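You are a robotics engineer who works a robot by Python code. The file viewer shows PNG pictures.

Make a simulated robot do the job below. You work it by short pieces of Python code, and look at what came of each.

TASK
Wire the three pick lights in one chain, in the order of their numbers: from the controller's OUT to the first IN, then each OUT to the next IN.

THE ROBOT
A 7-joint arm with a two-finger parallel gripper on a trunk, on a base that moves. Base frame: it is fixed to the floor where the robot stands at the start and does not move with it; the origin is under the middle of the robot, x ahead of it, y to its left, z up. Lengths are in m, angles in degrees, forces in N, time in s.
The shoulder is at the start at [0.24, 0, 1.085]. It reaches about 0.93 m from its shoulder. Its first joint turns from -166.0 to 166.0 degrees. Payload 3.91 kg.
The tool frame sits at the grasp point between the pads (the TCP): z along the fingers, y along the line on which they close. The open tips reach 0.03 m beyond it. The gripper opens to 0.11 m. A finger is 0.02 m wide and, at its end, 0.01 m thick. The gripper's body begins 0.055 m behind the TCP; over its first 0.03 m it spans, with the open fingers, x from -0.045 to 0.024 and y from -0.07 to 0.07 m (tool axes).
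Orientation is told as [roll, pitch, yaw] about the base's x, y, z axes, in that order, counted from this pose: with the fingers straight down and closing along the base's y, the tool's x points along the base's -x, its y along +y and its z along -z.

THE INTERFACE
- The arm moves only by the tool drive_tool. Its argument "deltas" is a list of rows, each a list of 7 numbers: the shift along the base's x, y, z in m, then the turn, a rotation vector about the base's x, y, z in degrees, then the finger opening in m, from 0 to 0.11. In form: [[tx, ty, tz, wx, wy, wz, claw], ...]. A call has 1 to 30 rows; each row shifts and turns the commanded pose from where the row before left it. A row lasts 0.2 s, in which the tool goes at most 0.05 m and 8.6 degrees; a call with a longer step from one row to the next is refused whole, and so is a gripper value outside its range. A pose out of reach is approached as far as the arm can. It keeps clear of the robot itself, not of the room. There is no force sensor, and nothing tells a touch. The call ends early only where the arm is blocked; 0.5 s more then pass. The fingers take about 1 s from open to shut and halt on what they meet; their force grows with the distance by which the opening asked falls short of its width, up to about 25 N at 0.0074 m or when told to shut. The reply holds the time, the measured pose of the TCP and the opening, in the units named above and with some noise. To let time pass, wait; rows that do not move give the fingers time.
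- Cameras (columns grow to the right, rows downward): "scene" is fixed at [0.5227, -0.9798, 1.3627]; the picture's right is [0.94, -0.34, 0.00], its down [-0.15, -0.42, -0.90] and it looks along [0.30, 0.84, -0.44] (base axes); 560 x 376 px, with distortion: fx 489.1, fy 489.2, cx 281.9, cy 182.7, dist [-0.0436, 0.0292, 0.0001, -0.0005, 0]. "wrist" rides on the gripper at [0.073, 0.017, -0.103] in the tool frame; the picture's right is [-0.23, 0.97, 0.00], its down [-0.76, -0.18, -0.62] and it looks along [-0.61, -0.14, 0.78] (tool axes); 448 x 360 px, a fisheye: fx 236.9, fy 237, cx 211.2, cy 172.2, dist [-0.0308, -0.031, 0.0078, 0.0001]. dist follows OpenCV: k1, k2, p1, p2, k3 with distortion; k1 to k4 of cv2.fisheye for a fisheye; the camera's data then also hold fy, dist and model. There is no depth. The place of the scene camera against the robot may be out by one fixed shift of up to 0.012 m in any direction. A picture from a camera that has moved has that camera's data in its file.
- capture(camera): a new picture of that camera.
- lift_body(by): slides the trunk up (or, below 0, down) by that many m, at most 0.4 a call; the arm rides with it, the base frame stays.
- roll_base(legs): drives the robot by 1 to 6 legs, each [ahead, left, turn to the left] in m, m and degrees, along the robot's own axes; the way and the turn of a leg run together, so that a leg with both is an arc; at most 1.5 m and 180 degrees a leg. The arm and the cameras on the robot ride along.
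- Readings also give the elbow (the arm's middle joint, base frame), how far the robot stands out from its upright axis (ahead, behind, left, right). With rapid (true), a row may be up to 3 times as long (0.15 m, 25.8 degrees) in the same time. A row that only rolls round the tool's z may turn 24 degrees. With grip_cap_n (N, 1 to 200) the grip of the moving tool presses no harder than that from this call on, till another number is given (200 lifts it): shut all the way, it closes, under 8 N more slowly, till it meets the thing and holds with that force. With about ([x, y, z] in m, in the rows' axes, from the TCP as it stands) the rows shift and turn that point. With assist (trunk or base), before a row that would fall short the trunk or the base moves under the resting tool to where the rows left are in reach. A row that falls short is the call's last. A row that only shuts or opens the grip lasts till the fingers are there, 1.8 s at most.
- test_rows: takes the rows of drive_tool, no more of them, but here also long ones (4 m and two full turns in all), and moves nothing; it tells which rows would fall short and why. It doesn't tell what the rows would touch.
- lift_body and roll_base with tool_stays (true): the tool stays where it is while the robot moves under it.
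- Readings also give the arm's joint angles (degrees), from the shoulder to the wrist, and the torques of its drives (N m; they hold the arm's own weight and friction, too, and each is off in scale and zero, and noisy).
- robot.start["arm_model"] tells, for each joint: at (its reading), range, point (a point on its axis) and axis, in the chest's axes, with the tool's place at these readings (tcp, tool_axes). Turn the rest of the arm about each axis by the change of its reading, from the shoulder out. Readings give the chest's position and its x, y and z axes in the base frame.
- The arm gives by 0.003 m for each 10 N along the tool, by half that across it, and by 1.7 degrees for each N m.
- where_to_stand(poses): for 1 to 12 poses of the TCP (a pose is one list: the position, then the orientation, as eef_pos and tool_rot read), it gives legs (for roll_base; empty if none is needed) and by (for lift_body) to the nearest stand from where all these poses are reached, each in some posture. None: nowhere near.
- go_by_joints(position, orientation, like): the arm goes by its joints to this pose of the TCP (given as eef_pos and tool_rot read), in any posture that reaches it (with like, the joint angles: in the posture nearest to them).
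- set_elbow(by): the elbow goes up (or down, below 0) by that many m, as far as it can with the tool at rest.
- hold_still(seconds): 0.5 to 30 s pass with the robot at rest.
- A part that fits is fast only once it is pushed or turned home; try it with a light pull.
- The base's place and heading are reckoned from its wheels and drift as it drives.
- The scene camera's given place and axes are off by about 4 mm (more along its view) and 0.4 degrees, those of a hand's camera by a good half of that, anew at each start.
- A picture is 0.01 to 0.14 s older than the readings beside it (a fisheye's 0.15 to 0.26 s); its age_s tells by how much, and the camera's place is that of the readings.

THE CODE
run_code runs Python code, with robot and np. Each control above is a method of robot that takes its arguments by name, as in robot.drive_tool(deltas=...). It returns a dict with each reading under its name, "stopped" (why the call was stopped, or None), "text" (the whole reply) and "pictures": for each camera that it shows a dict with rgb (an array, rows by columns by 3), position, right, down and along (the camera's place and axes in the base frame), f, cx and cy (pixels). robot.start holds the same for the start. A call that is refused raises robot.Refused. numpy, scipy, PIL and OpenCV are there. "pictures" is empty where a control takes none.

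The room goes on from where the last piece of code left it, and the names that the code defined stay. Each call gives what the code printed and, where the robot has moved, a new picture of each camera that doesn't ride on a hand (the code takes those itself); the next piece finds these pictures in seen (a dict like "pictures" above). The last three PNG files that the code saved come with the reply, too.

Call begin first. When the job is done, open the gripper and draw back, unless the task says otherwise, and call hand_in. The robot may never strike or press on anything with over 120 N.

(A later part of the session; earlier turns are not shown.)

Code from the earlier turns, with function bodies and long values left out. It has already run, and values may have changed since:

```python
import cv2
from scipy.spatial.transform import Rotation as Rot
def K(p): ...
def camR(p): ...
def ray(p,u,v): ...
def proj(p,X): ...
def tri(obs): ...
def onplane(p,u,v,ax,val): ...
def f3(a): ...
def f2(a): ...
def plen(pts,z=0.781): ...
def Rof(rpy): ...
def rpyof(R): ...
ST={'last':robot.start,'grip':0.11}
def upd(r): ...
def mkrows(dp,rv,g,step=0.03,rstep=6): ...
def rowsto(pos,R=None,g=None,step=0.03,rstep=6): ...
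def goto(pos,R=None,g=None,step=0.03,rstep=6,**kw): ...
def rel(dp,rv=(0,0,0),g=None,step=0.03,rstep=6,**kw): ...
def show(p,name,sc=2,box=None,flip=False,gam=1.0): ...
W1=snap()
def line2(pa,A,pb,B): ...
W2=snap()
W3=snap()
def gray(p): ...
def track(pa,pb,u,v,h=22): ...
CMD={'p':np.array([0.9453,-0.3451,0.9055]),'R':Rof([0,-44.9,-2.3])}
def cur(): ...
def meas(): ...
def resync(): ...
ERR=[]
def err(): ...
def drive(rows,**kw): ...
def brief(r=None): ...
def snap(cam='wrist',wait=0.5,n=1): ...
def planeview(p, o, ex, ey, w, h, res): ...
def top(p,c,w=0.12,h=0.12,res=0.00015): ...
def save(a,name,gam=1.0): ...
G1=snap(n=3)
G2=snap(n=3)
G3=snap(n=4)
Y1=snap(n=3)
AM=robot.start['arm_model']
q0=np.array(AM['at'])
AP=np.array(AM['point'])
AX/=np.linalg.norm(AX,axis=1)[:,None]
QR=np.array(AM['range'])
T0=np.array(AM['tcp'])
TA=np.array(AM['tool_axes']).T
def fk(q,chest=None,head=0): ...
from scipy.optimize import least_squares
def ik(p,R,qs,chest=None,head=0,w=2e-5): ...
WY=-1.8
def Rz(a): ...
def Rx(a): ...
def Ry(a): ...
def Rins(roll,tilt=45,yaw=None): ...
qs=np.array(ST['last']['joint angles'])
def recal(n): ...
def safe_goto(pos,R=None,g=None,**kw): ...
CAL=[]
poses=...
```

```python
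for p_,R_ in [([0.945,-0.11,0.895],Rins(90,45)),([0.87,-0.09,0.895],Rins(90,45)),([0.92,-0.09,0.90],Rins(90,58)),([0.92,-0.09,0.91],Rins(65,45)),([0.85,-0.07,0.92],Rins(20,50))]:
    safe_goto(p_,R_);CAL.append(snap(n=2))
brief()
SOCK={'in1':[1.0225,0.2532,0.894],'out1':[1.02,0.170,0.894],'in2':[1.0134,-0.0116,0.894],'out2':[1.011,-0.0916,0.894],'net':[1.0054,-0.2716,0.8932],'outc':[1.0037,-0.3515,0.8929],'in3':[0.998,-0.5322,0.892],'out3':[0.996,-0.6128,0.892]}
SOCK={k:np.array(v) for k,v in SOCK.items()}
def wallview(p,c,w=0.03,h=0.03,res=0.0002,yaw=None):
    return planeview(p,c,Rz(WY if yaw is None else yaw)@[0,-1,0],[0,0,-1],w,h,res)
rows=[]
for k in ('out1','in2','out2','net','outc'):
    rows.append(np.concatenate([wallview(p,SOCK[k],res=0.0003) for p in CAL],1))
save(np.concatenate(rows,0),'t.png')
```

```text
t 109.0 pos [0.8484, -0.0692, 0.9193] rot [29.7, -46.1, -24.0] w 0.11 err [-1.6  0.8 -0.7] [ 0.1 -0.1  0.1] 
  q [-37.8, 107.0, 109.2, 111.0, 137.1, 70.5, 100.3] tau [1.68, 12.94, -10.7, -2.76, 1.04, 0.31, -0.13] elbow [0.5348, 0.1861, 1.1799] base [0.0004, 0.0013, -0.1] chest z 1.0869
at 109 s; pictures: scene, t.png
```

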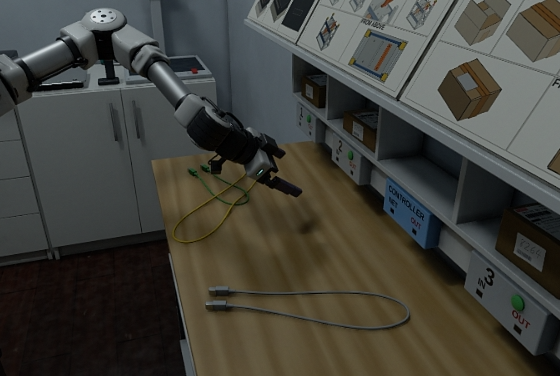

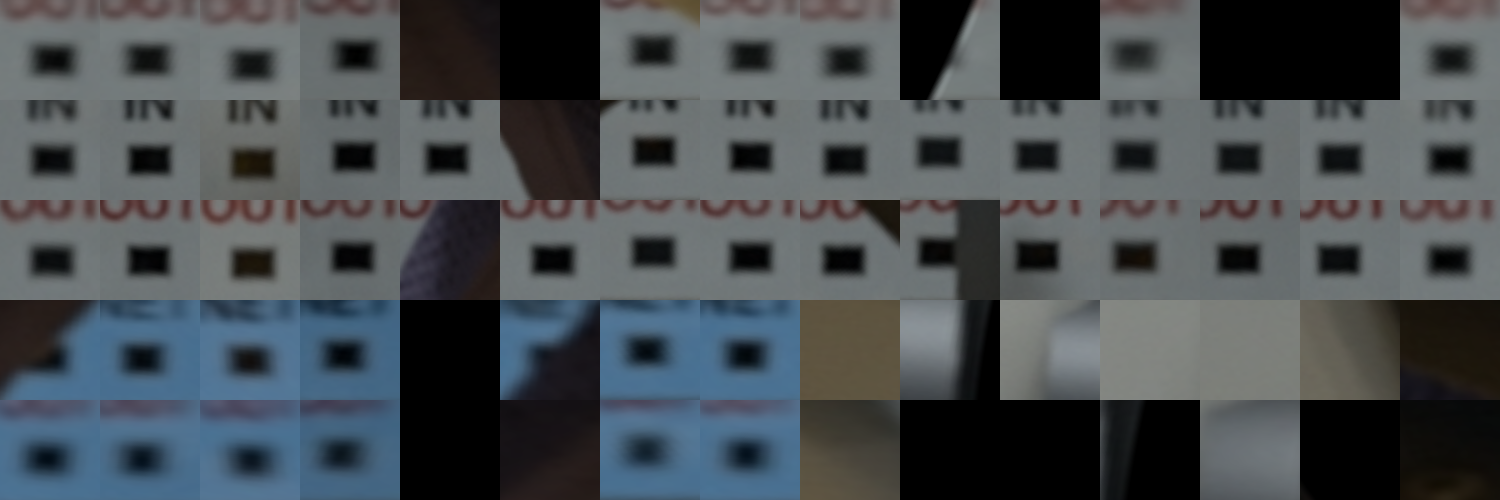

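```python
from scipy.special import erf
def sockfit(p,c,yaw=None,pre=0.03):
    res=0.0003;yaw=WY if yaw is None else yaw;ex=Rz(yaw)@[0,-1,0];ey=np.array([0,0,-1.])
    g=wallview(p,c,pre,pre,res,yaw).astype(float).mean(2);n=g.shape[0]
    k=np.full((45,58),0.);k[:]=-1/(45*58-27*40);k[9:36,9:49]=1/(27*40)
    sc=cv2.filter2D(g,-1,k,borderType=cv2.BORDER_REPLICATE)[22:-22,22:-22];j,i=np.unravel_index(sc.argmin(),sc.shape)
    c2=c+((i+22-(n-1)/2)*ex+(j+22-(n-1)/2)*ey)*res
    g=wallview(p,c2,0.021,0.0165,res,yaw).astype(float).mean(2)
    yy,xx=np.mgrid[:g.shape[0],:g.shape[1]].astype(float);xx=(xx-(g.shape[1]-1)/2)*0.3;yy=(yy-(g.shape[0]-1)/2)*0.3
    def m(t):
        bx=0.5*(erf((xx-t[0]+t[2]/2)/t[4])-erf((xx-t[0]-t[2]/2)/t[4]));by=0.5*(erf((yy-t[1]+t[3]/2)/t[5])-erf((yy-t[1]-t[3]/2)/t[5]))
        return (t[6]+t[8]*xx+t[9]*yy)*(1-bx*by)+t[7]*bx*by
    s=least_squares(lambda t:(m(t)-g).ravel(),[0,0,12,8.5,1.5,1.5,g.max(),g.min(),0,0]);t=s.x
    X=c2+(t[0]*ex+t[1]*ey)/1000;rms=np.sqrt(np.mean(s.fun**2))/max(t[6]-t[7],1e-3)
    ok=10.5<t[2]<14.5 and 7<t[3]<10.5 and rms<0.05 and t[6]-t[7]>35
    return ok,proj(p,X)[0],t[2:6],rms,X
VIEWS=CAL+[W2,W3,W1]
for w in (W1,W2,W3):
    w['ctcp'],w['cR']=w['tcp'],w['R']
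OBS=[]
for i,p in enumerate(VIEWS):
    for k in SOCK:
        u,v=proj(p,SOCK[k])[0]
        if not(12<u<436 and 12<v<348) or np.hypot(u-211,v-172)>215: continue
        try: ok,uv,sz,rms,X=sockfit(p,SOCK[k])
        except Exception as e: continue
        if ok: OBS.append((i,k,uv))
        if ok and k in('in2','out2'): print(i,k,sz.round(2),round(rms,3))
print(len(OBS))
p=CAL[1];
Ts=[p['R'].T@(p['position']-p['tcp']) for p in CAL];Rs=[p['R'].T@camR(p) for p in CAL]
print(np.mean(Ts,0),np.std(Ts,0));HE0=(np.mean(Ts,0),Rot.from_matrix(Rs).mean().as_matrix());print(HE0[1])
WM={k:p[k] for k in('f','fy','cx','cy','dist','model')}
def mkcam(tcp,R,HE,rgb=None):
    C=R@HE[1];return dict(WM,position=tcp+R@HE[0],right=C[:,0],down=C[:,1],along=C[:,2],rgb=rgb)
def prior(p,a=0.75):
    return a*p['ctcp']+(1-a)*p['tcp'],Rot.from_rotvec((1-a)*Rot.from_matrix(p['R']@p['cR'].T).as_rotvec()).as_matrix()@p['cR']
keys=[k for k in SOCK if sum(o[1]==k for o in OBS)>=2];PR=[prior(p) for p in VIEWS]
def unpack(x):
    HE=(HE0[0]+x[:3]/1000,Rot.from_rotvec(x[3:6],degrees=True).as_matrix()@HE0[1])
    Pt={k:SOCK[k]+x[6+3*j:9+3*j]/1000 for j,k in enumerate(keys)};o=6+3*len(keys)
    D=x[o:].reshape(-1,6);return HE,Pt,D
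def resid(x):
    HE,Pt,D=unpack(x);cams=[mkcam(PR[i][0]+D[i,:3]/1000,Rot.from_rotvec(D[i,3:],degrees=True).as_matrix()@PR[i][1],HE) for i in range(len(VIEWS))]
    r=[(proj(cams[i],Pt[k])[0]-uv)/0.15 for i,k,uv in OBS]
    sg=np.array([[0.5]*3+[0.1]*3 if i<len(CAL) else [0.8]*3+[0.2]*3 for i in range(len(VIEWS))])
    return np.r_[np.concatenate(r),(D/sg).ravel(),x[:3]/3,x[3:6]/0.4]
s=least_squares(resid,np.zeros(6+3*len(keys)+6*len(VIEWS)),loss='soft_l1',f_scale=2)
HE,Pt,D=unpack(s.x);cov=np.linalg.inv(s.jac.T@s.jac)
print('HE',s.x[:6],'sd',np.sqrt(np.diag(cov))[:6]);print('px rms',np.sqrt(np.mean(s.fun[:2*len(OBS)]**2))*0.15)
for j,k in enumerate(keys): print(k,Pt[k],np.sqrt(np.diag(cov))[6+3*j:9+3*j])
print(D.round(2))
```

```text
0 in2 [12.48  8.37  1.91  1.99] 0.021
0 out2 [12.44  8.39  1.94  2.05] 0.019
1 in2 [12.39  8.39  1.44  1.47] 0.023
1 out2 [12.23  8.33  1.53  1.52] 0.024
2 in2 [12.78  8.71  1.45  1.6 ] 0.022
2 out2 [12.71  8.63  1.57  1.7 ] 0.02
3 in2 [12.33  8.26  1.5   1.54] 0.021
3 out2 [12.24  8.41  1.59  1.65] 0.019
4 in2 [12.59  8.43  1.56  1.65] 0.026
5 out2 [12.34  8.37  1.65  1.61] 0.022
6 in2 [12.46  8.32  1.44  1.54] 0.018
6 out2 [12.64  8.59  1.62  1.62] 0.017
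7 in2 [12.31  8.28  1.52  1.53] 0.022
7 out2 [12.34  8.36  1.66  1.69] 0.021
8 in2 [12.59  8.54  1.58  1.63] 0.019
8 out2 [12.21  8.23  1.55  1.63] 0.021
9 in2 [12.79  8.7   1.64  1.61] 0.019
10 in2 [12.63  8.72  1.68  1.52] 0.019
10 out2 [12.6   8.68  1.36  1.53] 0.029
11 in2 [12.54  8.56  1.99  1.96] 0.019
11 out2 [12.67  8.53  1.81  1.9 ] 0.02
12 in2 [12.74  8.72  1.58  1.54] 0.018
12 out2 [12.36  8.32  1.52  1.6 ] 0.019
13 in2 [12.58  8.59  1.7   1.65] 0.019
13 out2 [12.42  8.42  1.46  1.54] 0.02
14 in2 [12.26  8.13  2.03  2.13] 0.023
14 out2 [12.24  8.13  2.07  2.21] 0.019
15 out2 [11.37  8.38  3.3   2.06] 0.021
17 in2 [11.75  8.23  3.45  3.12] 0.024
57
[ 0.0733  0.0171 -0.1031] [0.0008 0.0005 0.0009]
[[-0.2275 -0.7615 -0.6069]
 [ 0.9738 -0.1778 -0.1419]
 [ 0.0002 -0.6233  0.782 ]]
Traceback (most recent call last):
  File "code19", line 49, in <module>
    s=least_squares(resid,np.zeros(6+3*len(keys)+6*len(VIEWS)),loss='soft_l1',f_scale=2)
  File "code19", line 46, in resid
    r=[(proj(cams[i],Pt[k])[0]-uv)/0.15 for i,k,uv in OBS]
                     ~~^^^
KeyError: 'in3'
at 109 s; pictures: none, as the robot has not moved
```

```python
OBS=[o for o in OBS if o[1] in keys]
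Tc=np.array([p['cR'].T@(p['position']-p['ctcp']) for p in CAL]);print(Tc.mean(0),Tc.std(0))
print(np.array([Rot.from_matrix(p['cR'].T@camR(p)@HE0[1].T).as_rotvec(degrees=True) for p in CAL]).std(0),np.array([Rot.from_matrix(p['R'].T@camR(p)@HE0[1].T).as_rotvec(degrees=True) for p in CAL]).std(0))
def campose(p):
    R=camR(p)@HE0[1].T;U,_,V=np.linalg.svd(R);R=U@V;return p['position']-R@HE0[0],R
for nm,PR in (('cmd',[prior(p,1) for p in VIEWS]),('read',[prior(p,0) for p in VIEWS]),('cam',[campose(p) for p in VIEWS])):
    s=least_squares(resid,np.zeros(6+3*len(keys)+6*len(VIEWS)),loss='soft_l1',f_scale=2)
    HE,Pt,D=unpack(s.x);cov=np.linalg.inv(s.jac.T@s.jac)
    print(nm,'cost',s.cost,'HE',s.x[:6],'sd',np.sqrt(np.diag(cov))[:6]);print('px rms',np.sqrt(np.mean(s.fun[:2*len(OBS)]**2))*0.15,'D rms',D[:15].std(0))
    for j,k in enumerate(keys): print('  ',k,Pt[k],np.sqrt(np.diag(cov))[6+3*j:9+3*j].round(2))
```

```text
[ 0.0746  0.0168 -0.103 ] [0.0015 0.0011 0.0009]
[0.1312 0.1196 0.1347] [0.1063 0.0653 0.0606]
cmd cost 43.447239200086194 HE [ 0.4435 -0.1253 -3.8134 -0.0627  0.259  -0.2702] sd [0.6734 0.5773 0.7325 0.1269 0.1047 0.1161]
px rms 0.05264828298242757 D rms [0.4275 0.6933 0.6122 0.0724 0.0299 0.0684]
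   in1 [1.0204 0.2528 0.8919] [2.8  2.97 0.82]
   out1 [1.0144 0.1684 0.8927] [1.35 1.28 0.56]
   in2 [ 1.0107 -0.0114  0.8927] [0.92 0.34 0.28]
   out2 [ 1.0088 -0.0913  0.8927] [0.87 0.26 0.25]
   net [ 1.0051 -0.2714  0.8926] [0.96 0.45 0.48]
   outc [ 1.0037 -0.3516  0.8925] [1.16 0.59 0.61]
   out3 [ 0.9982 -0.6131  0.8924] [3.18 3.39 1.4 ]
read cost 25.116738977229765 HE [-0.8276  1.5755 -4.0384  0.1002  0.18   -0.1409] sd [0.7054 0.5573 0.7537 0.1242 0.1052 0.1148]
px rms 0.03511302526639452 D rms [0.4242 0.3531 0.4409 0.0523 0.0208 0.0666]
   in1 [1.0217 0.2541 0.8928] [2.83 2.93 0.81]
   out1 [1.0159 0.1701 0.8936] [1.42 1.25 0.55]
   in2 [ 1.0113 -0.0105  0.8938] [1.   0.31 0.27]
   out2 [ 1.0091 -0.0906  0.8939] [0.96 0.25 0.23]
   net [ 1.0046 -0.2705  0.8941] [1.02 0.44 0.47]
   outc [ 1.0025 -0.3504  0.8942] [1.21 0.58 0.6 ]
   out3 [ 0.9981 -0.6125  0.8939] [3.17 3.37 1.38]
cam cost 18.35562692071118 HE [-0.1281  1.7563 -3.4413  0.0385  0.021  -0.065 ] sd [0.6632 0.5525 0.7248 0.1282 0.0991 0.1217]
px rms 0.0290591110341804 D rms [0.2026 0.363  0.4477 0.0302 0.0239 0.0312]
   in1 [1.0157 0.2478 0.8941] [2.7  2.8  0.84]
   out1 [1.0152 0.1692 0.8939] [1.33 1.21 0.6 ]
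   in2 [ 1.0106 -0.0103  0.8938] [0.92 0.31 0.28]
   out2 [ 1.0087 -0.09    0.8938] [0.88 0.25 0.24]
   net [ 1.0043 -0.2696  0.8936] [0.96 0.44 0.51]
   outc [ 1.0026 -0.3495  0.8935] [1.15 0.58 0.66]
   out3 [ 0.9961 -0.6087  0.8935] [3.1  3.31 1.48]
at 109 s; pictures: none, as the robot has not moved
```

```python
def mixpose(p,a=(0.6,0.3,0.1)):
    t,R=campose(p);return a[0]*t+a[1]*p['tcp']+a[2]*p['ctcp'],R
for a in ((0,1,0),(0.5,0.5,0),(0.4,0.4,0.2),(0.7,0.3,0)):
    PR=[mixpose(p,a) for p in VIEWS]
    s=least_squares(resid,np.zeros(6+3*len(keys)+6*len(VIEWS)),loss='soft_l1',f_scale=2)
    HE,Pt,D=unpack(s.x);print(a,'cost',s.cost,'HE',s.x[:6],D[:15].std(0))
PR=[mixpose(p,(0.5,0.4,0.1)) for p in VIEWS]
s=least_squares(resid,np.zeros(6+3*len(keys)+6*len(VIEWS)),loss='soft_l1',f_scale=2)
HE,Pt,D=unpack(s.x)
def overlay(p,pts,box,sc=10,lines=(),gam=0.6,col=(255,0,0)):
    a=p['rgb'][box[1]:box[3],box[0]:box[2]];a=(255*(a/255.)**gam).astype(np.uint8)
    a=cv2.resize(a,None,fx=sc,fy=sc,interpolation=cv2.INTER_CUBIC)
    def px(X): return (proj(p,X)-box[:2]+0.5)*sc-0.5
    for X in pts:
        u,v=px(X)[0];cv2.circle(a,(int(round(u)),int(round(v))),2,col,-1)
    for L in lines:
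        q=px(np.array(L));cv2.polylines(a,[np.round(q*16).astype(np.int32)],False,col,1,cv2.LINE_AA,4)
    return a
avg=np.mean([p['rgb'] for p in (G1,Y1)],0).astype(np.uint8)
tc=mkcam(np.zeros(3),np.eye(3),HE,avg);tc0=mkcam(np.zeros(3),np.eye(3),HE0,avg)
def fing(y): return [[0.01,y,-0.03],[0.01,y,0.03],[-0.01,y,0.03],[-0.01,y,-0.03]]
save([overlay(tc,[],(95,125,155,205),8,[fing(-0.055)]),overlay(tc,[],(280,90,340,170),8,[fing(0.055)])],'t.png')
save([overlay(tc0,[],(95,125,155,205),8,[fing(-0.055)]),overlay(tc0,[],(280,90,340,170),8,[fing(0.055)])],'t2.png')
```

```text
(0, 1, 0) cost 19.351104376649644 HE [-0.9276  1.6835 -4.1041  0.1261  0.2077 -0.1225] [0.3905 0.3217 0.4286 0.0377 0.0196 0.0286]
(0.5, 0.5, 0) cost 11.544115376178365 HE [-0.5919  1.7317 -3.7508  0.0808  0.1144 -0.0877] [0.2372 0.215  0.2837 0.0326 0.0163 0.0235]
(0.4, 0.4, 0.2) cost 10.856657672336404 HE [-0.3348  1.4071 -3.7677  0.0658  0.1311 -0.1067] [0.2202 0.2143 0.2799 0.0321 0.0172 0.0221]
(0.7, 0.3, 0) cost 12.522707334630367 HE [-0.4076  1.7419 -3.634   0.0639  0.0769 -0.0778] [0.2031 0.2503 0.3189 0.0313 0.0188 0.0253]
at 109 s; pictures: t.png, t2.png
```

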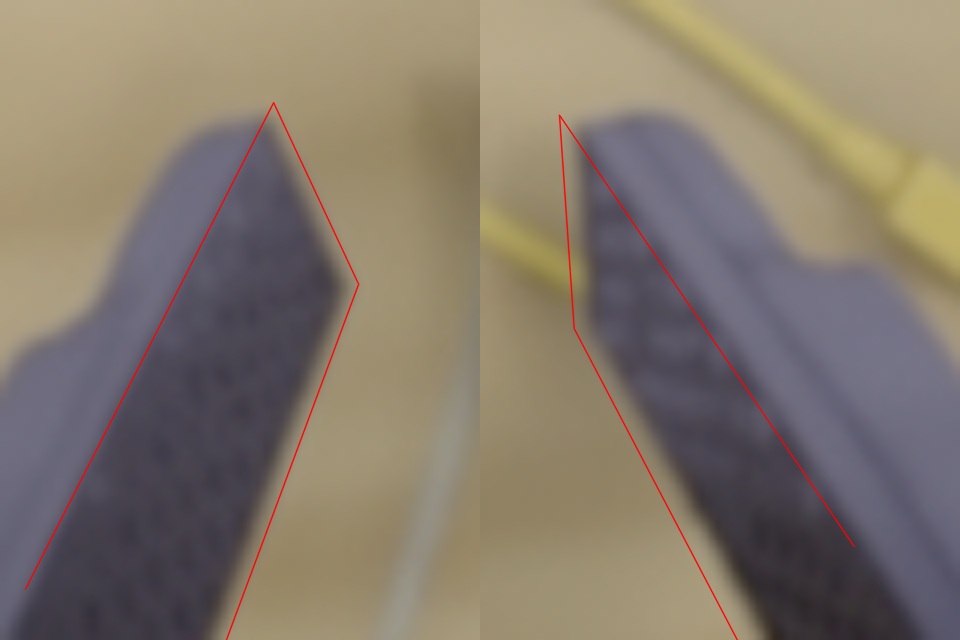

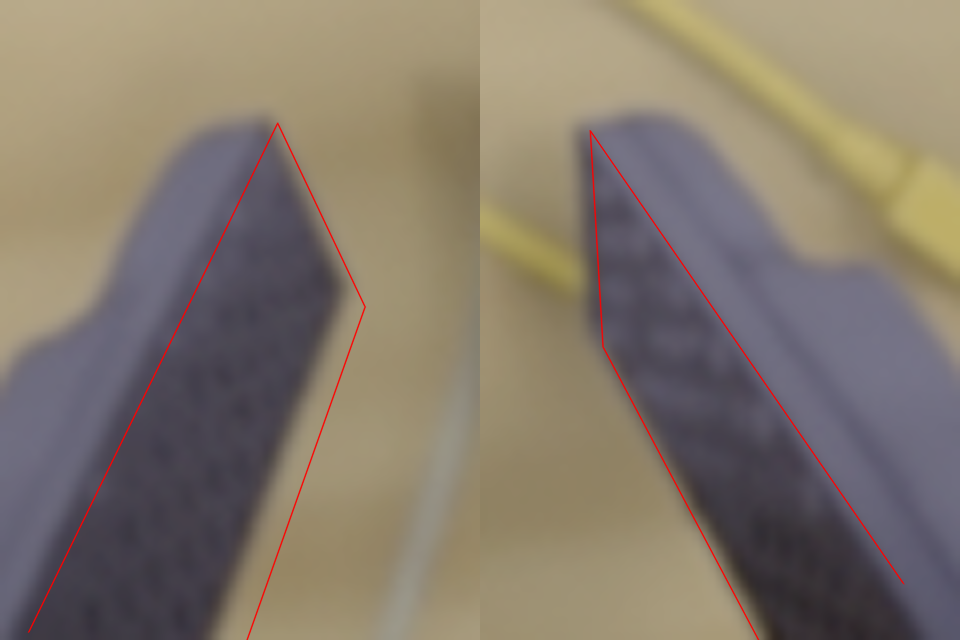

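```python
xHE=np.array([-0.2,1.5,-3.0,0.07,0.1,-0.09])
HE=(HE0[0]+xHE[:3]/1000,Rot.from_rotvec(xHE[3:6],degrees=True).as_matrix()@HE0[1])
def cal(p):
    t,R=mixpose(p,(0.5,0.4,0.1));c=mkcam(t,R,HE,p['rgb']);c['tcp']=t;c['R']=R;c['raw']=p;return c
from scipy.ndimage import map_coordinates,gaussian_filter
from scipy.optimize import minimize
DIM=dict(L=0.024,T=0.011,W=0.014,Ln=0.013,t=0.008,w=0.0117,cb=0.003,tb=0.003,tc=0.009)
def plugmesh(d):
    # plug axes: 0 along nose, 1 thickness, 2 width ; origin at the body's front
    def ring(a,b,c): return np.array([[a,b/2,c/2],[a,-b/2,c/2],[a,-b/2,-c/2],[a,b/2,-c/2]])
    def prism(rs):
        F=[]
        for r0,r1 in zip(rs[:-1],rs[1:]):
            for i in range(4): F.append(np.array([r0[i],r0[(i+1)%4],r1[(i+1)%4],r1[i]]))
        return F+[rs[0],rs[-1]]
    return prism([ring(-d['L'],d['T'],d['W']),ring(0,d['T'],d['W'])]),prism([ring(0,d['t'],d['w']),ring(d['Ln']-d['cb'],d['t'],d['w']),ring(d['Ln'],d['tb'],d['tc'])])
def plugedges(cam,o,Rp,d=None,parts=(0,1)):
    E={};M=plugmesh(d or DIM);c=Rp.T@(cam['position']-o)
    for pi in parts:
        F=M[pi];ctr=np.mean([f.mean(0) for f in F],0)
        for f in F:
            n=np.cross(f[2]-f[0],f[3]-f[1]);n*=np.sign(n@(f.mean(0)-ctr))
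            if n@(c-f.mean(0))>0:
                for i in range(4):
                    a,b=f[i],f[(i+1)%4];E[tuple(sorted([tuple(a.round(6)),tuple(b.round(6))]))]=(a,b)
    return [np.array([o+Rp@a,o+Rp@b]) for a,b in E.values()]
def plugshow(cam,o,Rp,half=32,sc=8,d=None,gam=0.7,both=True,flip=True):
    u,v=proj(cam,o+Rp@[-0.005,0,0])[0];u=int(np.clip(u,half,448-half));v=int(np.clip(v,half,360-half));box=(u-half,v-half,u+half,v+half)
    a=overlay(cam,[],box,sc,plugedges(cam,o,Rp,d),gam);b=overlay(cam,[],box,sc,[],gam)
    if flip: a=a[::-1,::-1];b=b[::-1,::-1]
    return np.concatenate([a,b],0) if both else a
def grads(cam):
    if 'gx' not in cam:
        a=np.sqrt(cam['rgb'].astype(np.float32)+5)
        cam['gx']=np.stack([gaussian_filter(a[...,i],0.6,order=(0,1)) for i in range(3)]);cam['gy']=np.stack([gaussian_filter(a[...,i],0.6,order=(1,0)) for i in range(3)])
    return cam['gx'],cam['gy']
def edgescore(cam,E,n=7):
    gx,gy=grads(cam);E=np.array(E);t=np.linspace(0.12,0.88,n)
    P=E[:,0,None]+(E[:,1]-E[:,0])[:,None]*t[None,:,None];uv=proj(cam,P.reshape(-1,3)).reshape(len(E),n,2)
    dv=uv[:,-1]-uv[:,0];ln=np.linalg.norm(dv,axis=1)+1e-9;nn=np.stack([-dv[:,1],dv[:,0]],1)/ln[:,None]
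    co=[uv[...,1].ravel(),uv[...,0].ravel()]
    g=np.stack([map_coordinates(gx[i],co,order=1).reshape(len(E),n)*nn[:,:1]+map_coordinates(gy[i],co,order=1).reshape(len(E),n)*nn[:,1:] for i in range(3)])
    return (np.linalg.norm(g.mean(2),axis=0)*ln).sum()
cG=[cal(p) for p in (G1,G2,G3)]
def Rplug(yaw,pitch=0,roll=0): return Rz(yaw)@Ry(pitch)@Rx(roll)
def fitplug(cams,o,yaw,roll=0,free=(0,1,2,3),d=None,parts=(0,)):
    def un(x):
        y=np.zeros(6);y[list(free)]=x;return o+y[:3]/1000,Rplug(yaw+y[3]*3,y[4]*3,roll+y[5]*3),y
    f=lambda x:-sum(edgescore(c,plugedges(c,*un(x)[:2],d,parts)) for c in cams)
    best=None;rng=np.random.default_rng(0)
    for k in range(6):
        x0=rng.normal(size=len(free))*(0.9 if k else 0)
        s=minimize(f,x0,method='Nelder-Mead',options=dict(initial_simplex=np.vstack([x0,x0+np.eye(len(free))*0.7]),xatol=0.03,fatol=0.01))
        if best is None or s.fun<best.fun: best=s
    a,R,y=un(best.x);return a,yaw+y[3]*3,y[4]*3,roll+y[5]*3,-best.fun
def fl(u,v,u0,v0,w,h,sc): return u0+w-(u+0.5)/sc-0.5,v0+h-(v+0.5)/sc-0.5
u2,v2=[int(a) for a in proj(G2,[0.648,-0.28,0.785])[0]];u3,v3=[int(a) for a in proj(G3,[0.655,-0.27,0.785])[0]]
for a,b,c in (((700,890),(345,388),(532,340)),((657,885),(232,408),(572,290))):
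    print(tri([(cG[0],*fl(*a,0,0,448,360,3)),(cG[1],*fl(*b,u2-70,v2-60,140,120,7))]))
print(tri([(cG[0],*fl(657,885,0,0,448,360,3)),(cG[1],*fl(232,408,u2-70,v2-60,140,120,7)),(cG[2],*fl(532,340,u3-90,v3-60,180,120,6))]))
```

```text
(array([ 0.6518, -0.2667,  0.7933]), [0.0002, 0.0002])
(array([ 0.655 , -0.257 ,  0.7941]), [0.0, 0.0])
(array([ 0.6547, -0.2569,  0.7942]), [0.0003, 0.0001, 0.0004])
at 109 s; pictures: none, as the robot has not moved
```

```python
oA,yA,_,_,sc_=fitplug(cG,np.array([0.6533,-0.2618,0.787]),161,parts=(0,1));print(oA,yA,sc_)
def f(x):
    d=dict(DIM,L=x[0]/1000,T=x[1]/1000,W=x[2]/1000,Ln=x[3]/1000,t=x[4]/1000,w=x[5]/1000)
    return -sum(edgescore(c,plugedges(c,oA+x[6:9]/1000,Rplug(yA+x[9]*3),d)) for c in cG)
x0=np.array([24,11,14,13,8,11.7,0,0,0,0.]);s=minimize(f,x0,method='Powell');print(s.x,s.fun)
save([plugshow(c,oA,Rplug(yA),40,6) for c in cG],'t.png')
```

```text
[ 0.6533 -0.2613  0.7875] 160.2979514087101 636.4729132203925
[22.7519 10.9378 14.2435 13.6066  8.3225 11.8696  0.3247 -0.1318 -0.1096
 -0.0095] -652.2016866258398
at 109 s; pictures: t.png
```

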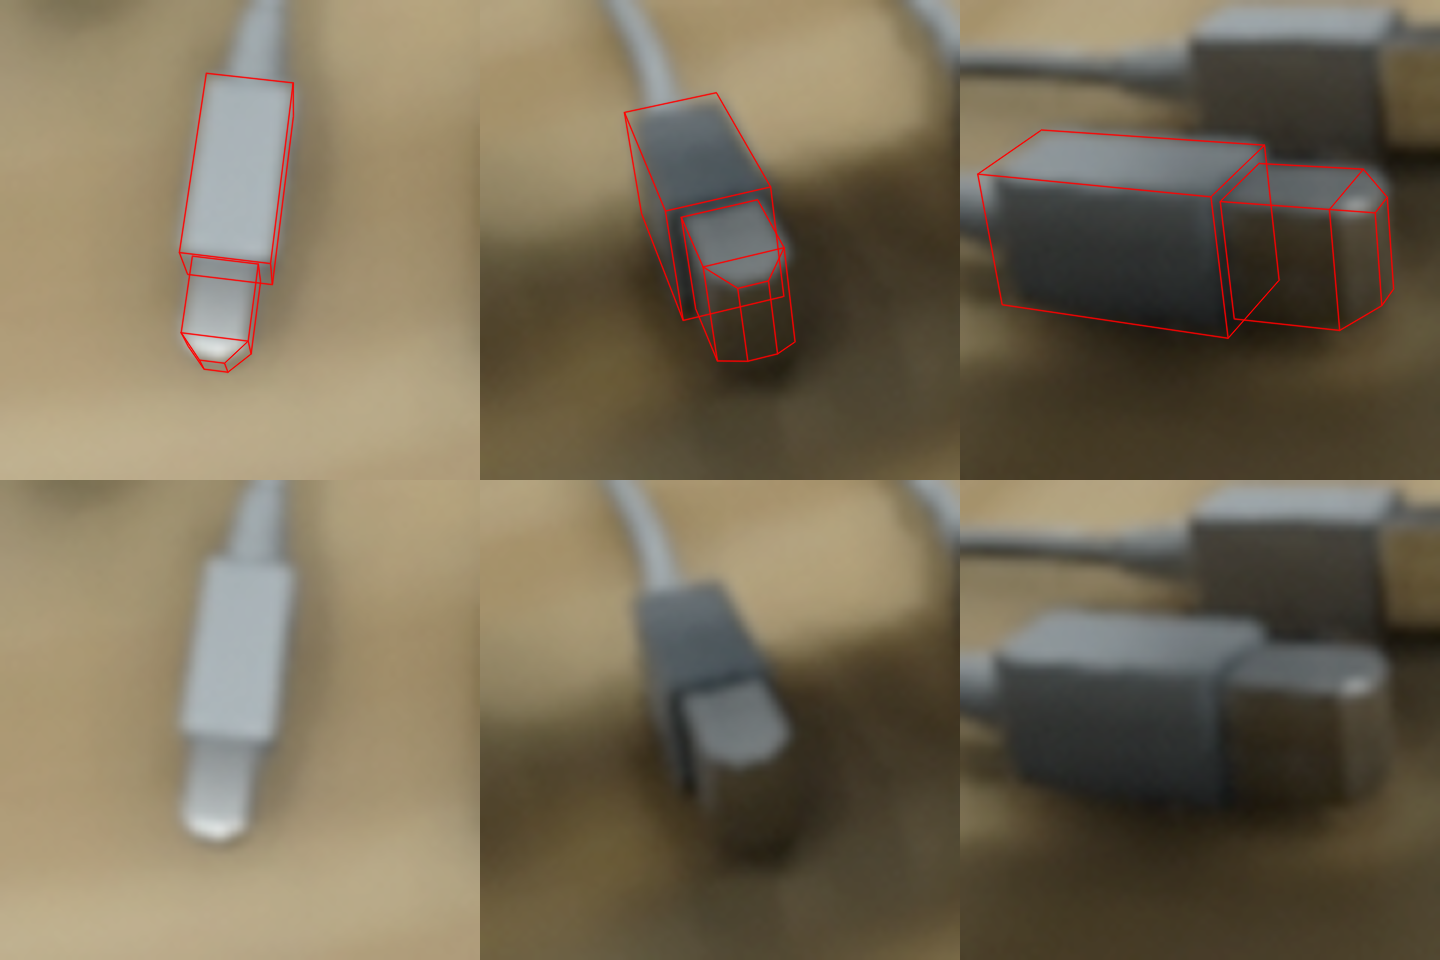

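```python
DIM.update(L=0.0225,Ln=0.0137);ZT=0.780
for k in Pt:
    if k not in('in1','out3'): SOCK[k]=Pt[k].copy()
print(SOCK)
def wallx(y): return 1.0108+0.0275*(y+0.01)
def clear(p,R):
    w=p-0.205*R[:,2];bx=wallx(w[1])-0.105
    db=np.hypot(max(bx-w[0],0),max(1.135-w[2],0))-0.06
    pts=[[sx*0.01,sy*0.07,0.03] for sx in(-1,1) for sy in(-1,1)]
    g=ST['grip']/2+0.01
    pts=[[sx*0.01,sy*g,0.03] for sx in(-1,1) for sy in(-1,1)]+[[x,sy*0.07,-0.055] for x in(-0.045,0.024) for sy in(-1,1)]+[[0.085,0.017+sy*0.015,-0.093] for sy in(-1,1)]
    P=p+np.array(pts)@R.T
    return db,min(P[:,2].min(),w[2]-0.065)-ZT,(wallx(P[:,1])-P[:,0]).min()
def safe_goto(pos,R=None,g=None,lim=(0.01,0.004,0.012),**kw):
    old=ST['grip'];rows=rowsto(pos,R,g,**kw);p,Rc=cur();cs=[]
    for w in rows:
        p=p+w[:3];Rc=Rot.from_rotvec(w[3:6],degrees=True).as_matrix()@Rc;cs.append(clear(p,Rc))
    cs=np.array(cs);c0=np.array(clear(*cur()))
    if (cs.min(0)<np.minimum(lim,c0-0.0005)).any():
        ST['grip']=old;raise RuntimeError('clearance (board, bench, wall) %s'%cs.min(0))
    if len(rows)>30:
        s=np.sum(rows,0);t=robot.test_rows(deltas=[list(s[:6]/20)+[ST['grip']]]*20)['text']
    else: t=robot.test_rows(deltas=rows)['text']
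    if not t.startswith('every'):
        ST['grip']=old;raise RuntimeError(t)
    return drive(rows)
safe_goto([0.82,0.10,0.92],[0,-30,20])
safe_goto([0.885,0.235,0.855],[0,-20,45]);brief()
V1=cal(snap(n=3));save(top(V1,[0.89,0.25,0.794],0.16,0.16,0.0002),'t.png',0.8);show(V1,'w.png',2,flip=True)
```

```text
{'in1': array([1.0225, 0.2532, 0.894 ]), 'out1': array([1.0159, 0.1698, 0.8936]), 'in2': array([ 1.0111, -0.0105,  0.8937]), 'out2': array([ 1.009 , -0.0904,  0.8938]), 'net': array([ 1.0044, -0.2702,  0.8938]), 'outc': array([ 1.0025, -0.3501,  0.8938]), 'in3': array([ 0.998 , -0.5322,  0.892 ]), 'out3': array([ 0.996 , -0.6128,  0.892 ])}
t 112.7 pos [0.884, 0.2367, 0.8563] rot [0.0, -20.0, 45.1] w 0.11 err [-1.   1.7  1.3] [0.  0.  0.1] 
  q [-52.1, 96.3, 104.5, 71.9, 98.3, 70.0, 111.9] tau [1.24, 16.88, -9.89, -2.17, 0.58, -0.37, -0.14] elbow [0.487, 0.2623, 1.1164] base [0.0004, 0.0013, -0.1] chest z 1.0843
at 113 s; pictures: scene, t.png, w.png
```

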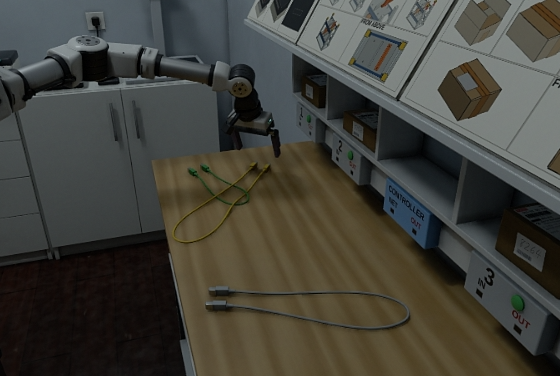

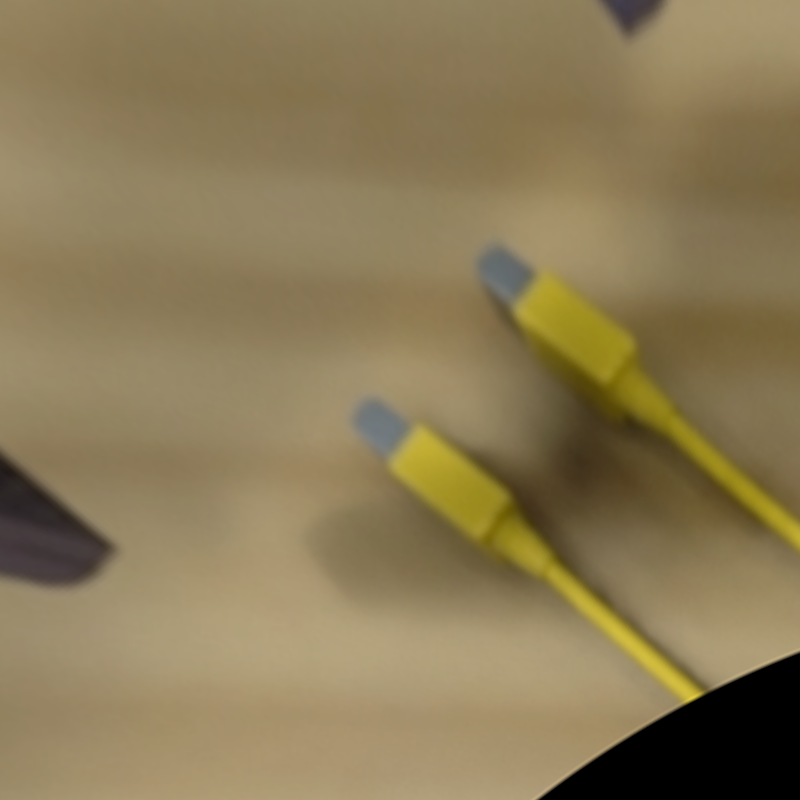

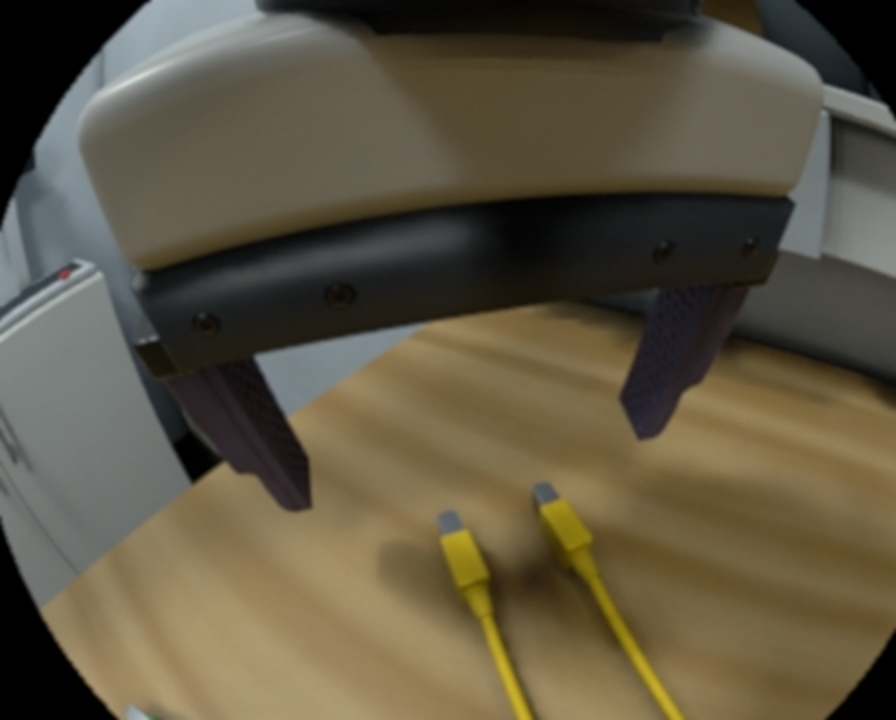

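```python
def tp(c,u,v,n=800,res=0.0002,z=0.787): return np.array([c[0]-(v-(n-1)/2)*res,c[1]-(u-(n-1)/2)*res,z])
oYb,yYb,*_=fitplug([V1],tp([0.89,0.25],404,444),50,free=(0,1,3));print(oYb,yYb)
oYa,yYa,*_=fitplug([V1],tp([0.89,0.25],529,291),50,free=(0,1,3));print(oYa,yYa)
GA,GZ=0.0308,0.0225
def grasp(o,yaw,dz=0,back=0): return o+Rz(yaw)@[-GA-back,0,GZ+dz],Rof([0,-45,yaw])
safe_goto(*grasp(oYb,yYb,0.025),g=0.05);brief()
V2=cal(snap(n=3))
o2,y2,*_=fitplug([V1,V2],oYb,yYb);print(o2,y2)
print(fitplug([V2],oYb,yYb,free=(0,1,3)))
save([plugshow(V1,o2,Rplug(y2)),plugshow(V2,o2,Rplug(y2))],'t.png');show(V2,'w.png',2,flip=True)
```

```text
[0.8807 0.2485 0.787 ] 50.229665663609794
[0.9113 0.2236 0.787 ] 51.23580548420291
t 114.6 pos [0.8603, 0.2252, 0.8341] rot [-0.4, -45.2, 50.6] w 0.0497 err [-0.7  0.3 -0.4] [-0.  -0.3  0.1] 
  q [-54.1, 98.1, 114.5, 92.1, 131.1, 69.1, 75.1] tau [0.99, 15.01, -10.59, -2.44, 0.97, 0.27, -0.13] elbow [0.4764, 0.2734, 1.1245] base [0.0004, 0.0013, -0.1] chest z 1.0877
[0.8805 0.2481 0.7876] 49.189973678404314
(array([0.8823, 0.2481, 0.787 ]), np.float64(45.8943863691166), np.float64(0.0), np.float64(0.0), np.float64(97.99913606772702))
at 115 s; pictures: scene, t.png, w.png
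```

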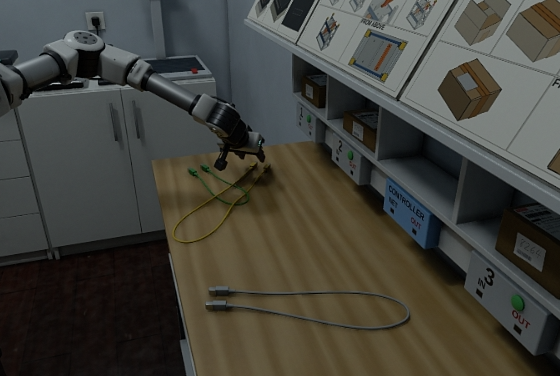

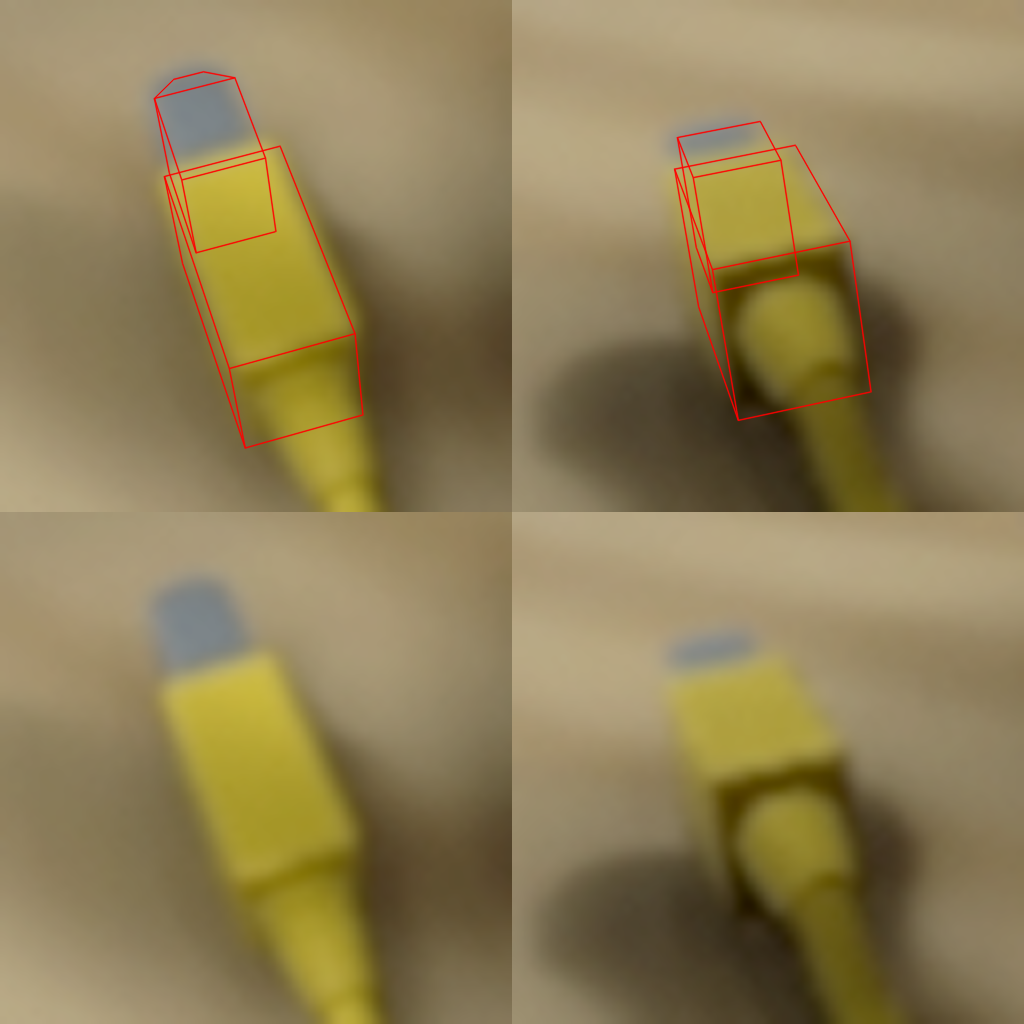

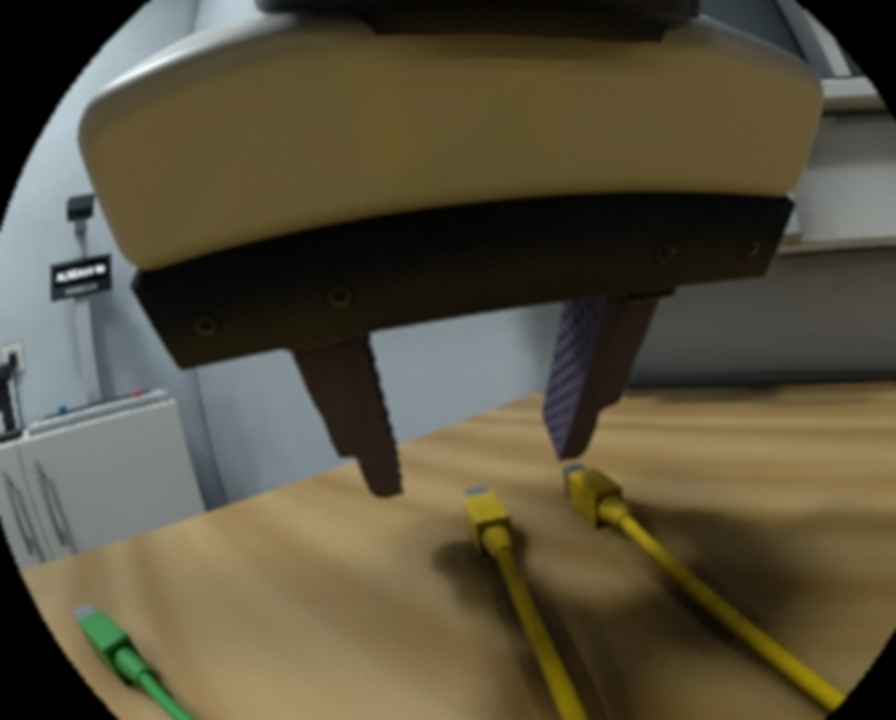

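```python
def grip(g,**kw):
    ST['grip']=g;return drive([[0,0,0,0,0,0,float(g)]],**kw)
oYb=np.array([0.8806,0.2484,0.787]);yYb=50
grip(0.028)
goto(*grasp(oYb,yYb,0.008),step=0.01)
goto(*grasp(oYb,yYb,0.0),step=0.004);brief()
V3=cal(snap(n=3));print('tcp',V3['tcp'],'cmd',cur()[0])
print(fitplug([V3],oYb,yYb,free=(0,1,2)))
save([plugshow(V3,oYb,Rplug(yYb),48,6)],'t.png');show(V3,'w.png',2,flip=True)
```

```text
t 117.5 pos [0.8603, 0.2239, 0.8104] rot [-0.6, -45.0, 50.6] w 0.0276 err [-0.5 -0.9  0.9] [-0.3 -0.3  0.2] 
  q [-53.4, 96.0, 116.2, 90.9, 133.1, 68.2, 73.8] tau [1.2, 15.07, -10.13, -2.15, 1.03, 0.19, -0.18] elbow [0.4804, 0.2704, 1.1092] base [0.0004, 0.0013, -0.1] chest z 1.0876
tcp [0.8604 0.2249 0.8093] cmd [0.8608 0.2248 0.8095]
(array([0.8807, 0.2479, 0.7867]), np.float64(50.0), np.float64(0.0), np.float64(0.0), np.float64(124.54290510839772))
at 118 s; pictures: scene, t.png, w.png
```

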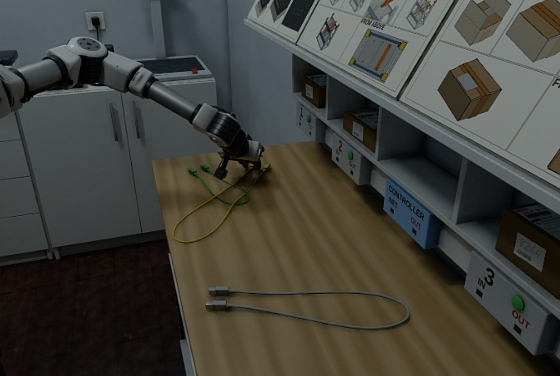

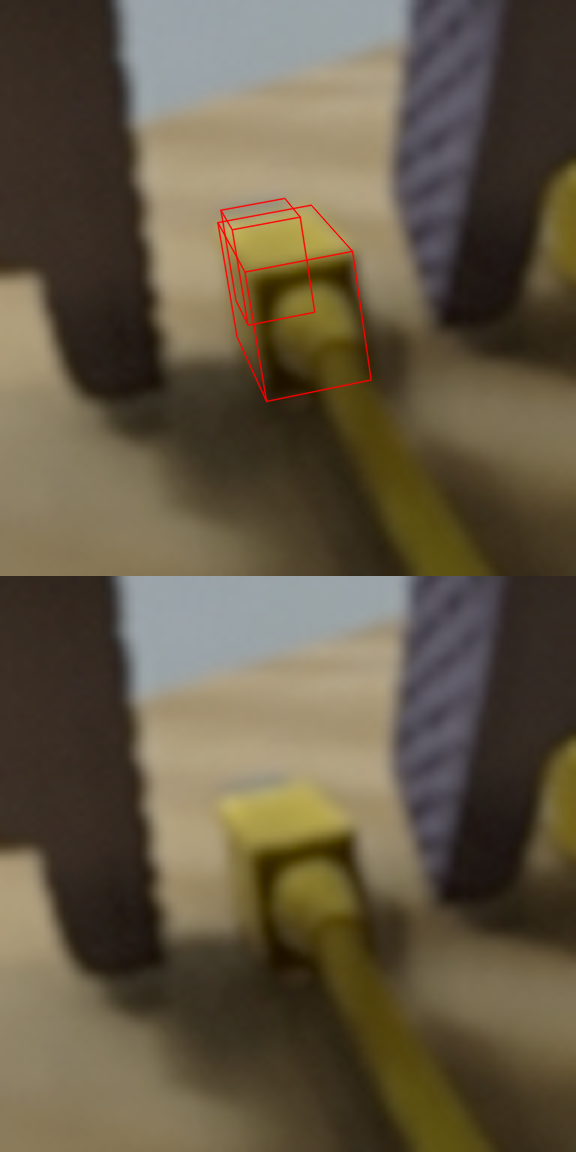

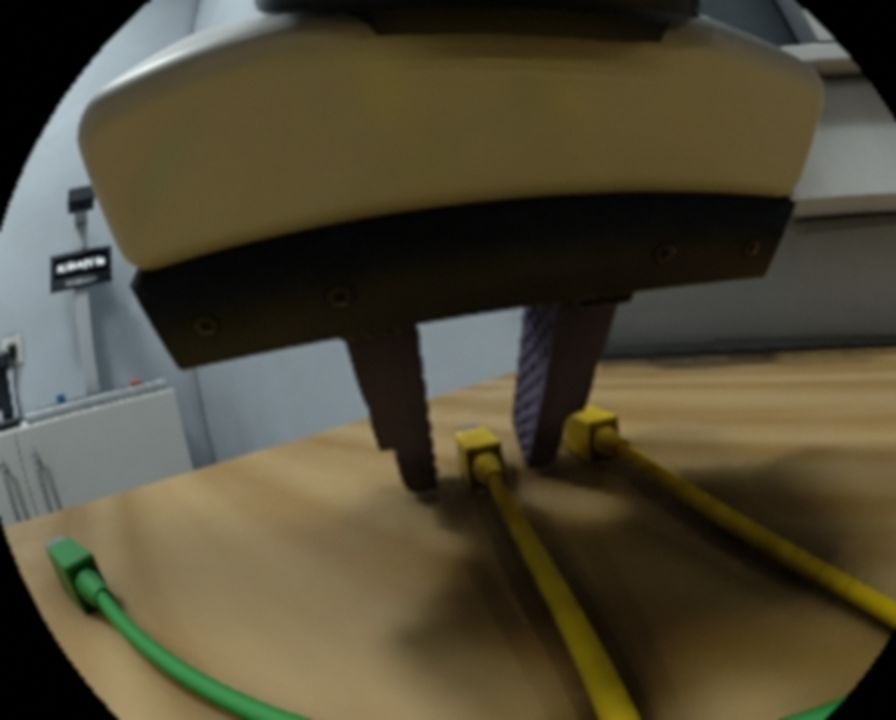

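```python
grip(0.015);grip(0.0);brief()
V4=cal(snap(n=3))
rel([0,0,0.04],step=0.01);brief()
V5=cal(snap(n=3))
# plug pose in tool frame
RPT=Rof([0,-45,0]).T;OPT=RPT@np.array([GA,0,-GZ])
def toolcam(p): return mkcam(np.zeros(3),np.eye(3),HE,p['rgb'])
save([plugshow(toolcam(v),OPT,RPT,30,8) for v in (V3,V4,V5)],'t.png');show(V5,'w.png',2,flip=True)
```

```text
t 119.6 pos [0.8603, 0.2238, 0.8107] rot [-0.4, -45.1, 50.6] w 0.0109 err [-0.5 -1.   1.2] [-0.1 -0.3  0.3] 
  q [-53.5, 96.0, 116.2, 90.9, 133.1, 68.2, 73.8] tau [1.41, 15.19, -10.02, -2.01, 0.93, 0.16, -0.12] elbow [0.4804, 0.2704, 1.1092] base [0.0004, 0.0013, -0.1] chest z 1.0877
t 121.3 pos [0.8593, 0.2259, 0.8491] rot [-0.4, -45.0, 50.6] w 0.0109 err [-1.5  1.1 -0.4] [-0.2 -0.2  0.3] 
  q [-54.8, 99.6, 113.8, 93.1, 129.5, 69.3, 75.9] tau [0.89, 15.44, -10.33, -2.58, 0.97, 0.2, -0.11] elbow [0.4736, 0.272, 1.1354] base [0.0004, 0.0013, -0.1] chest z 1.0877
at 122 s; pictures: scene, t.png, w.png
```

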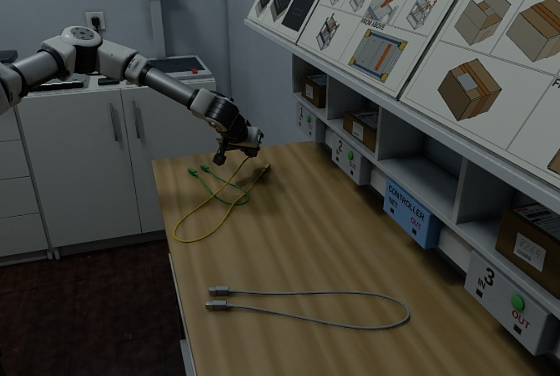

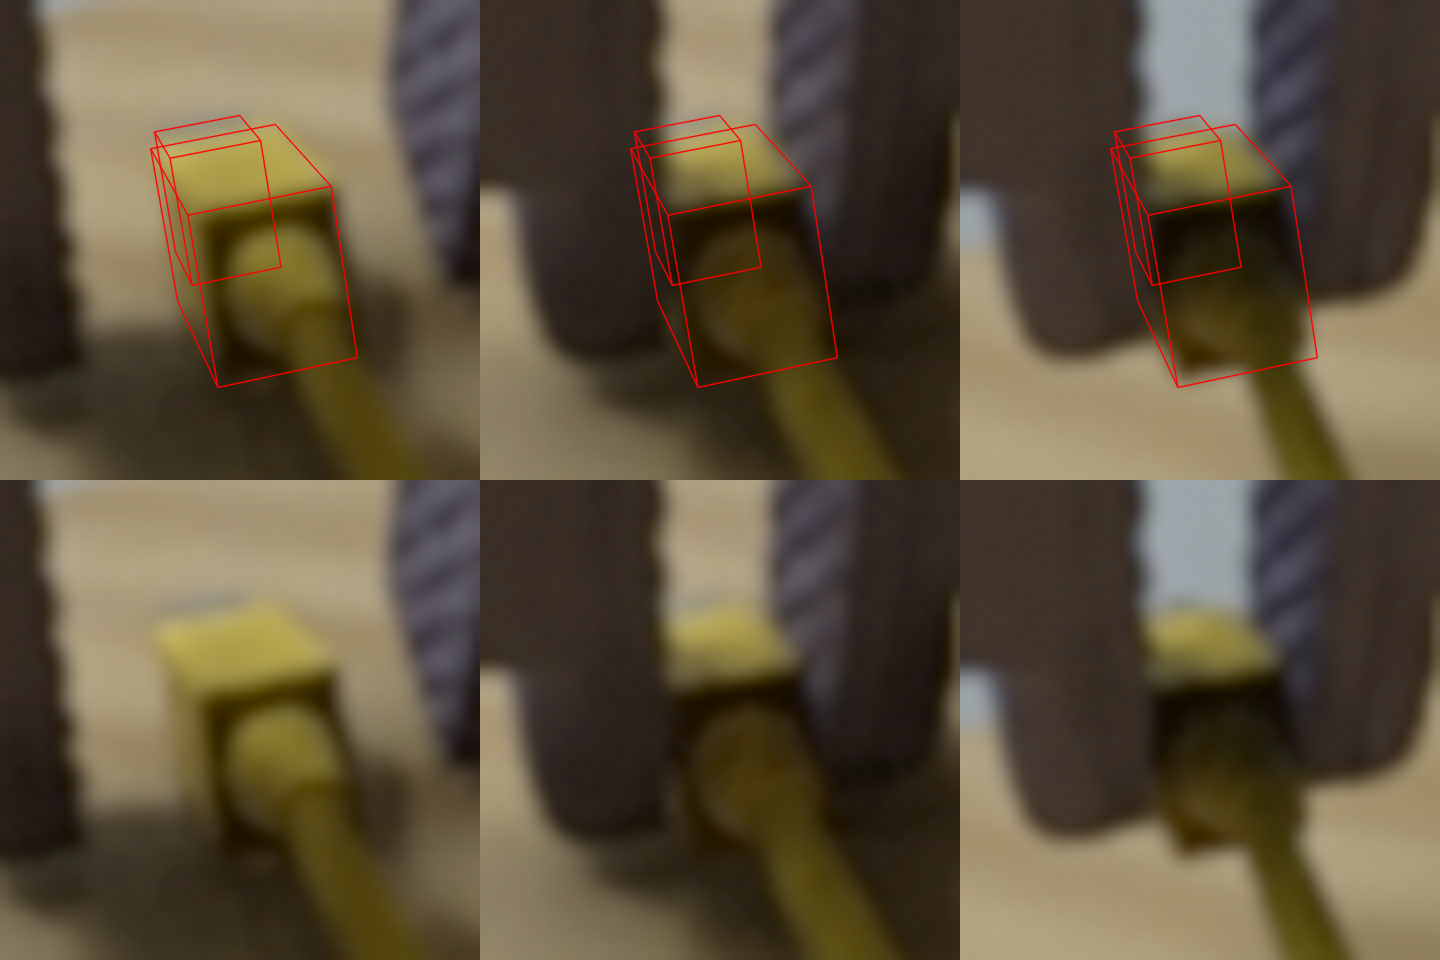

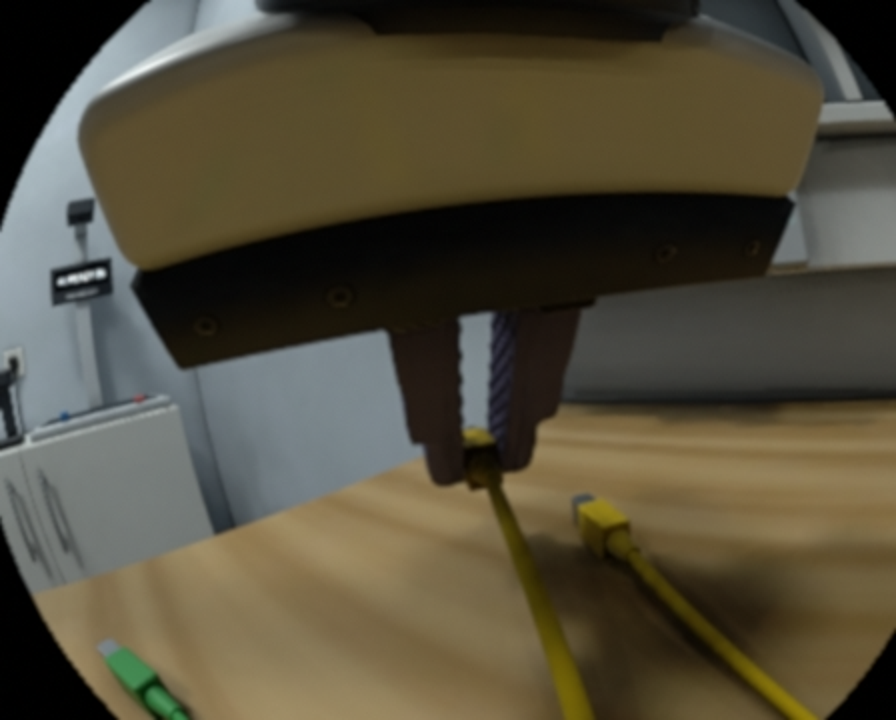

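```python
def sc(name,box=(130,100,560,376),k=3):
    p=snap('scene',wait=0,n=2);show(p,name,k,box,gam=0.65);return p
safe_goto([0.79,0.13,0.97],[0,-45,40],step=0.02)
sc('a.png')
safe_goto([0.78,-0.05,1.0],[0,-45,10],step=0.02);brief()
sc('b.png')
```

```text
t 126.6 pos [0.7793, -0.0478, 1.0017] rot [0.0, -45.1, 10.2] w 0.0109 err [-0.7  2.2  1.7] [ 0.  -0.1  0.2] 
  q [-51.9, 108.2, 90.0, 122.6, 120.5, 75.7, 90.4] tau [1.5, 10.26, -11.01, -2.65, 1.11, -0.12, -0.1] elbow [0.4794, 0.2448, 1.1975] base [0.0004, 0.0013, -0.1] chest z 1.085
at 127 s; pictures: scene, a.png, b.png
```

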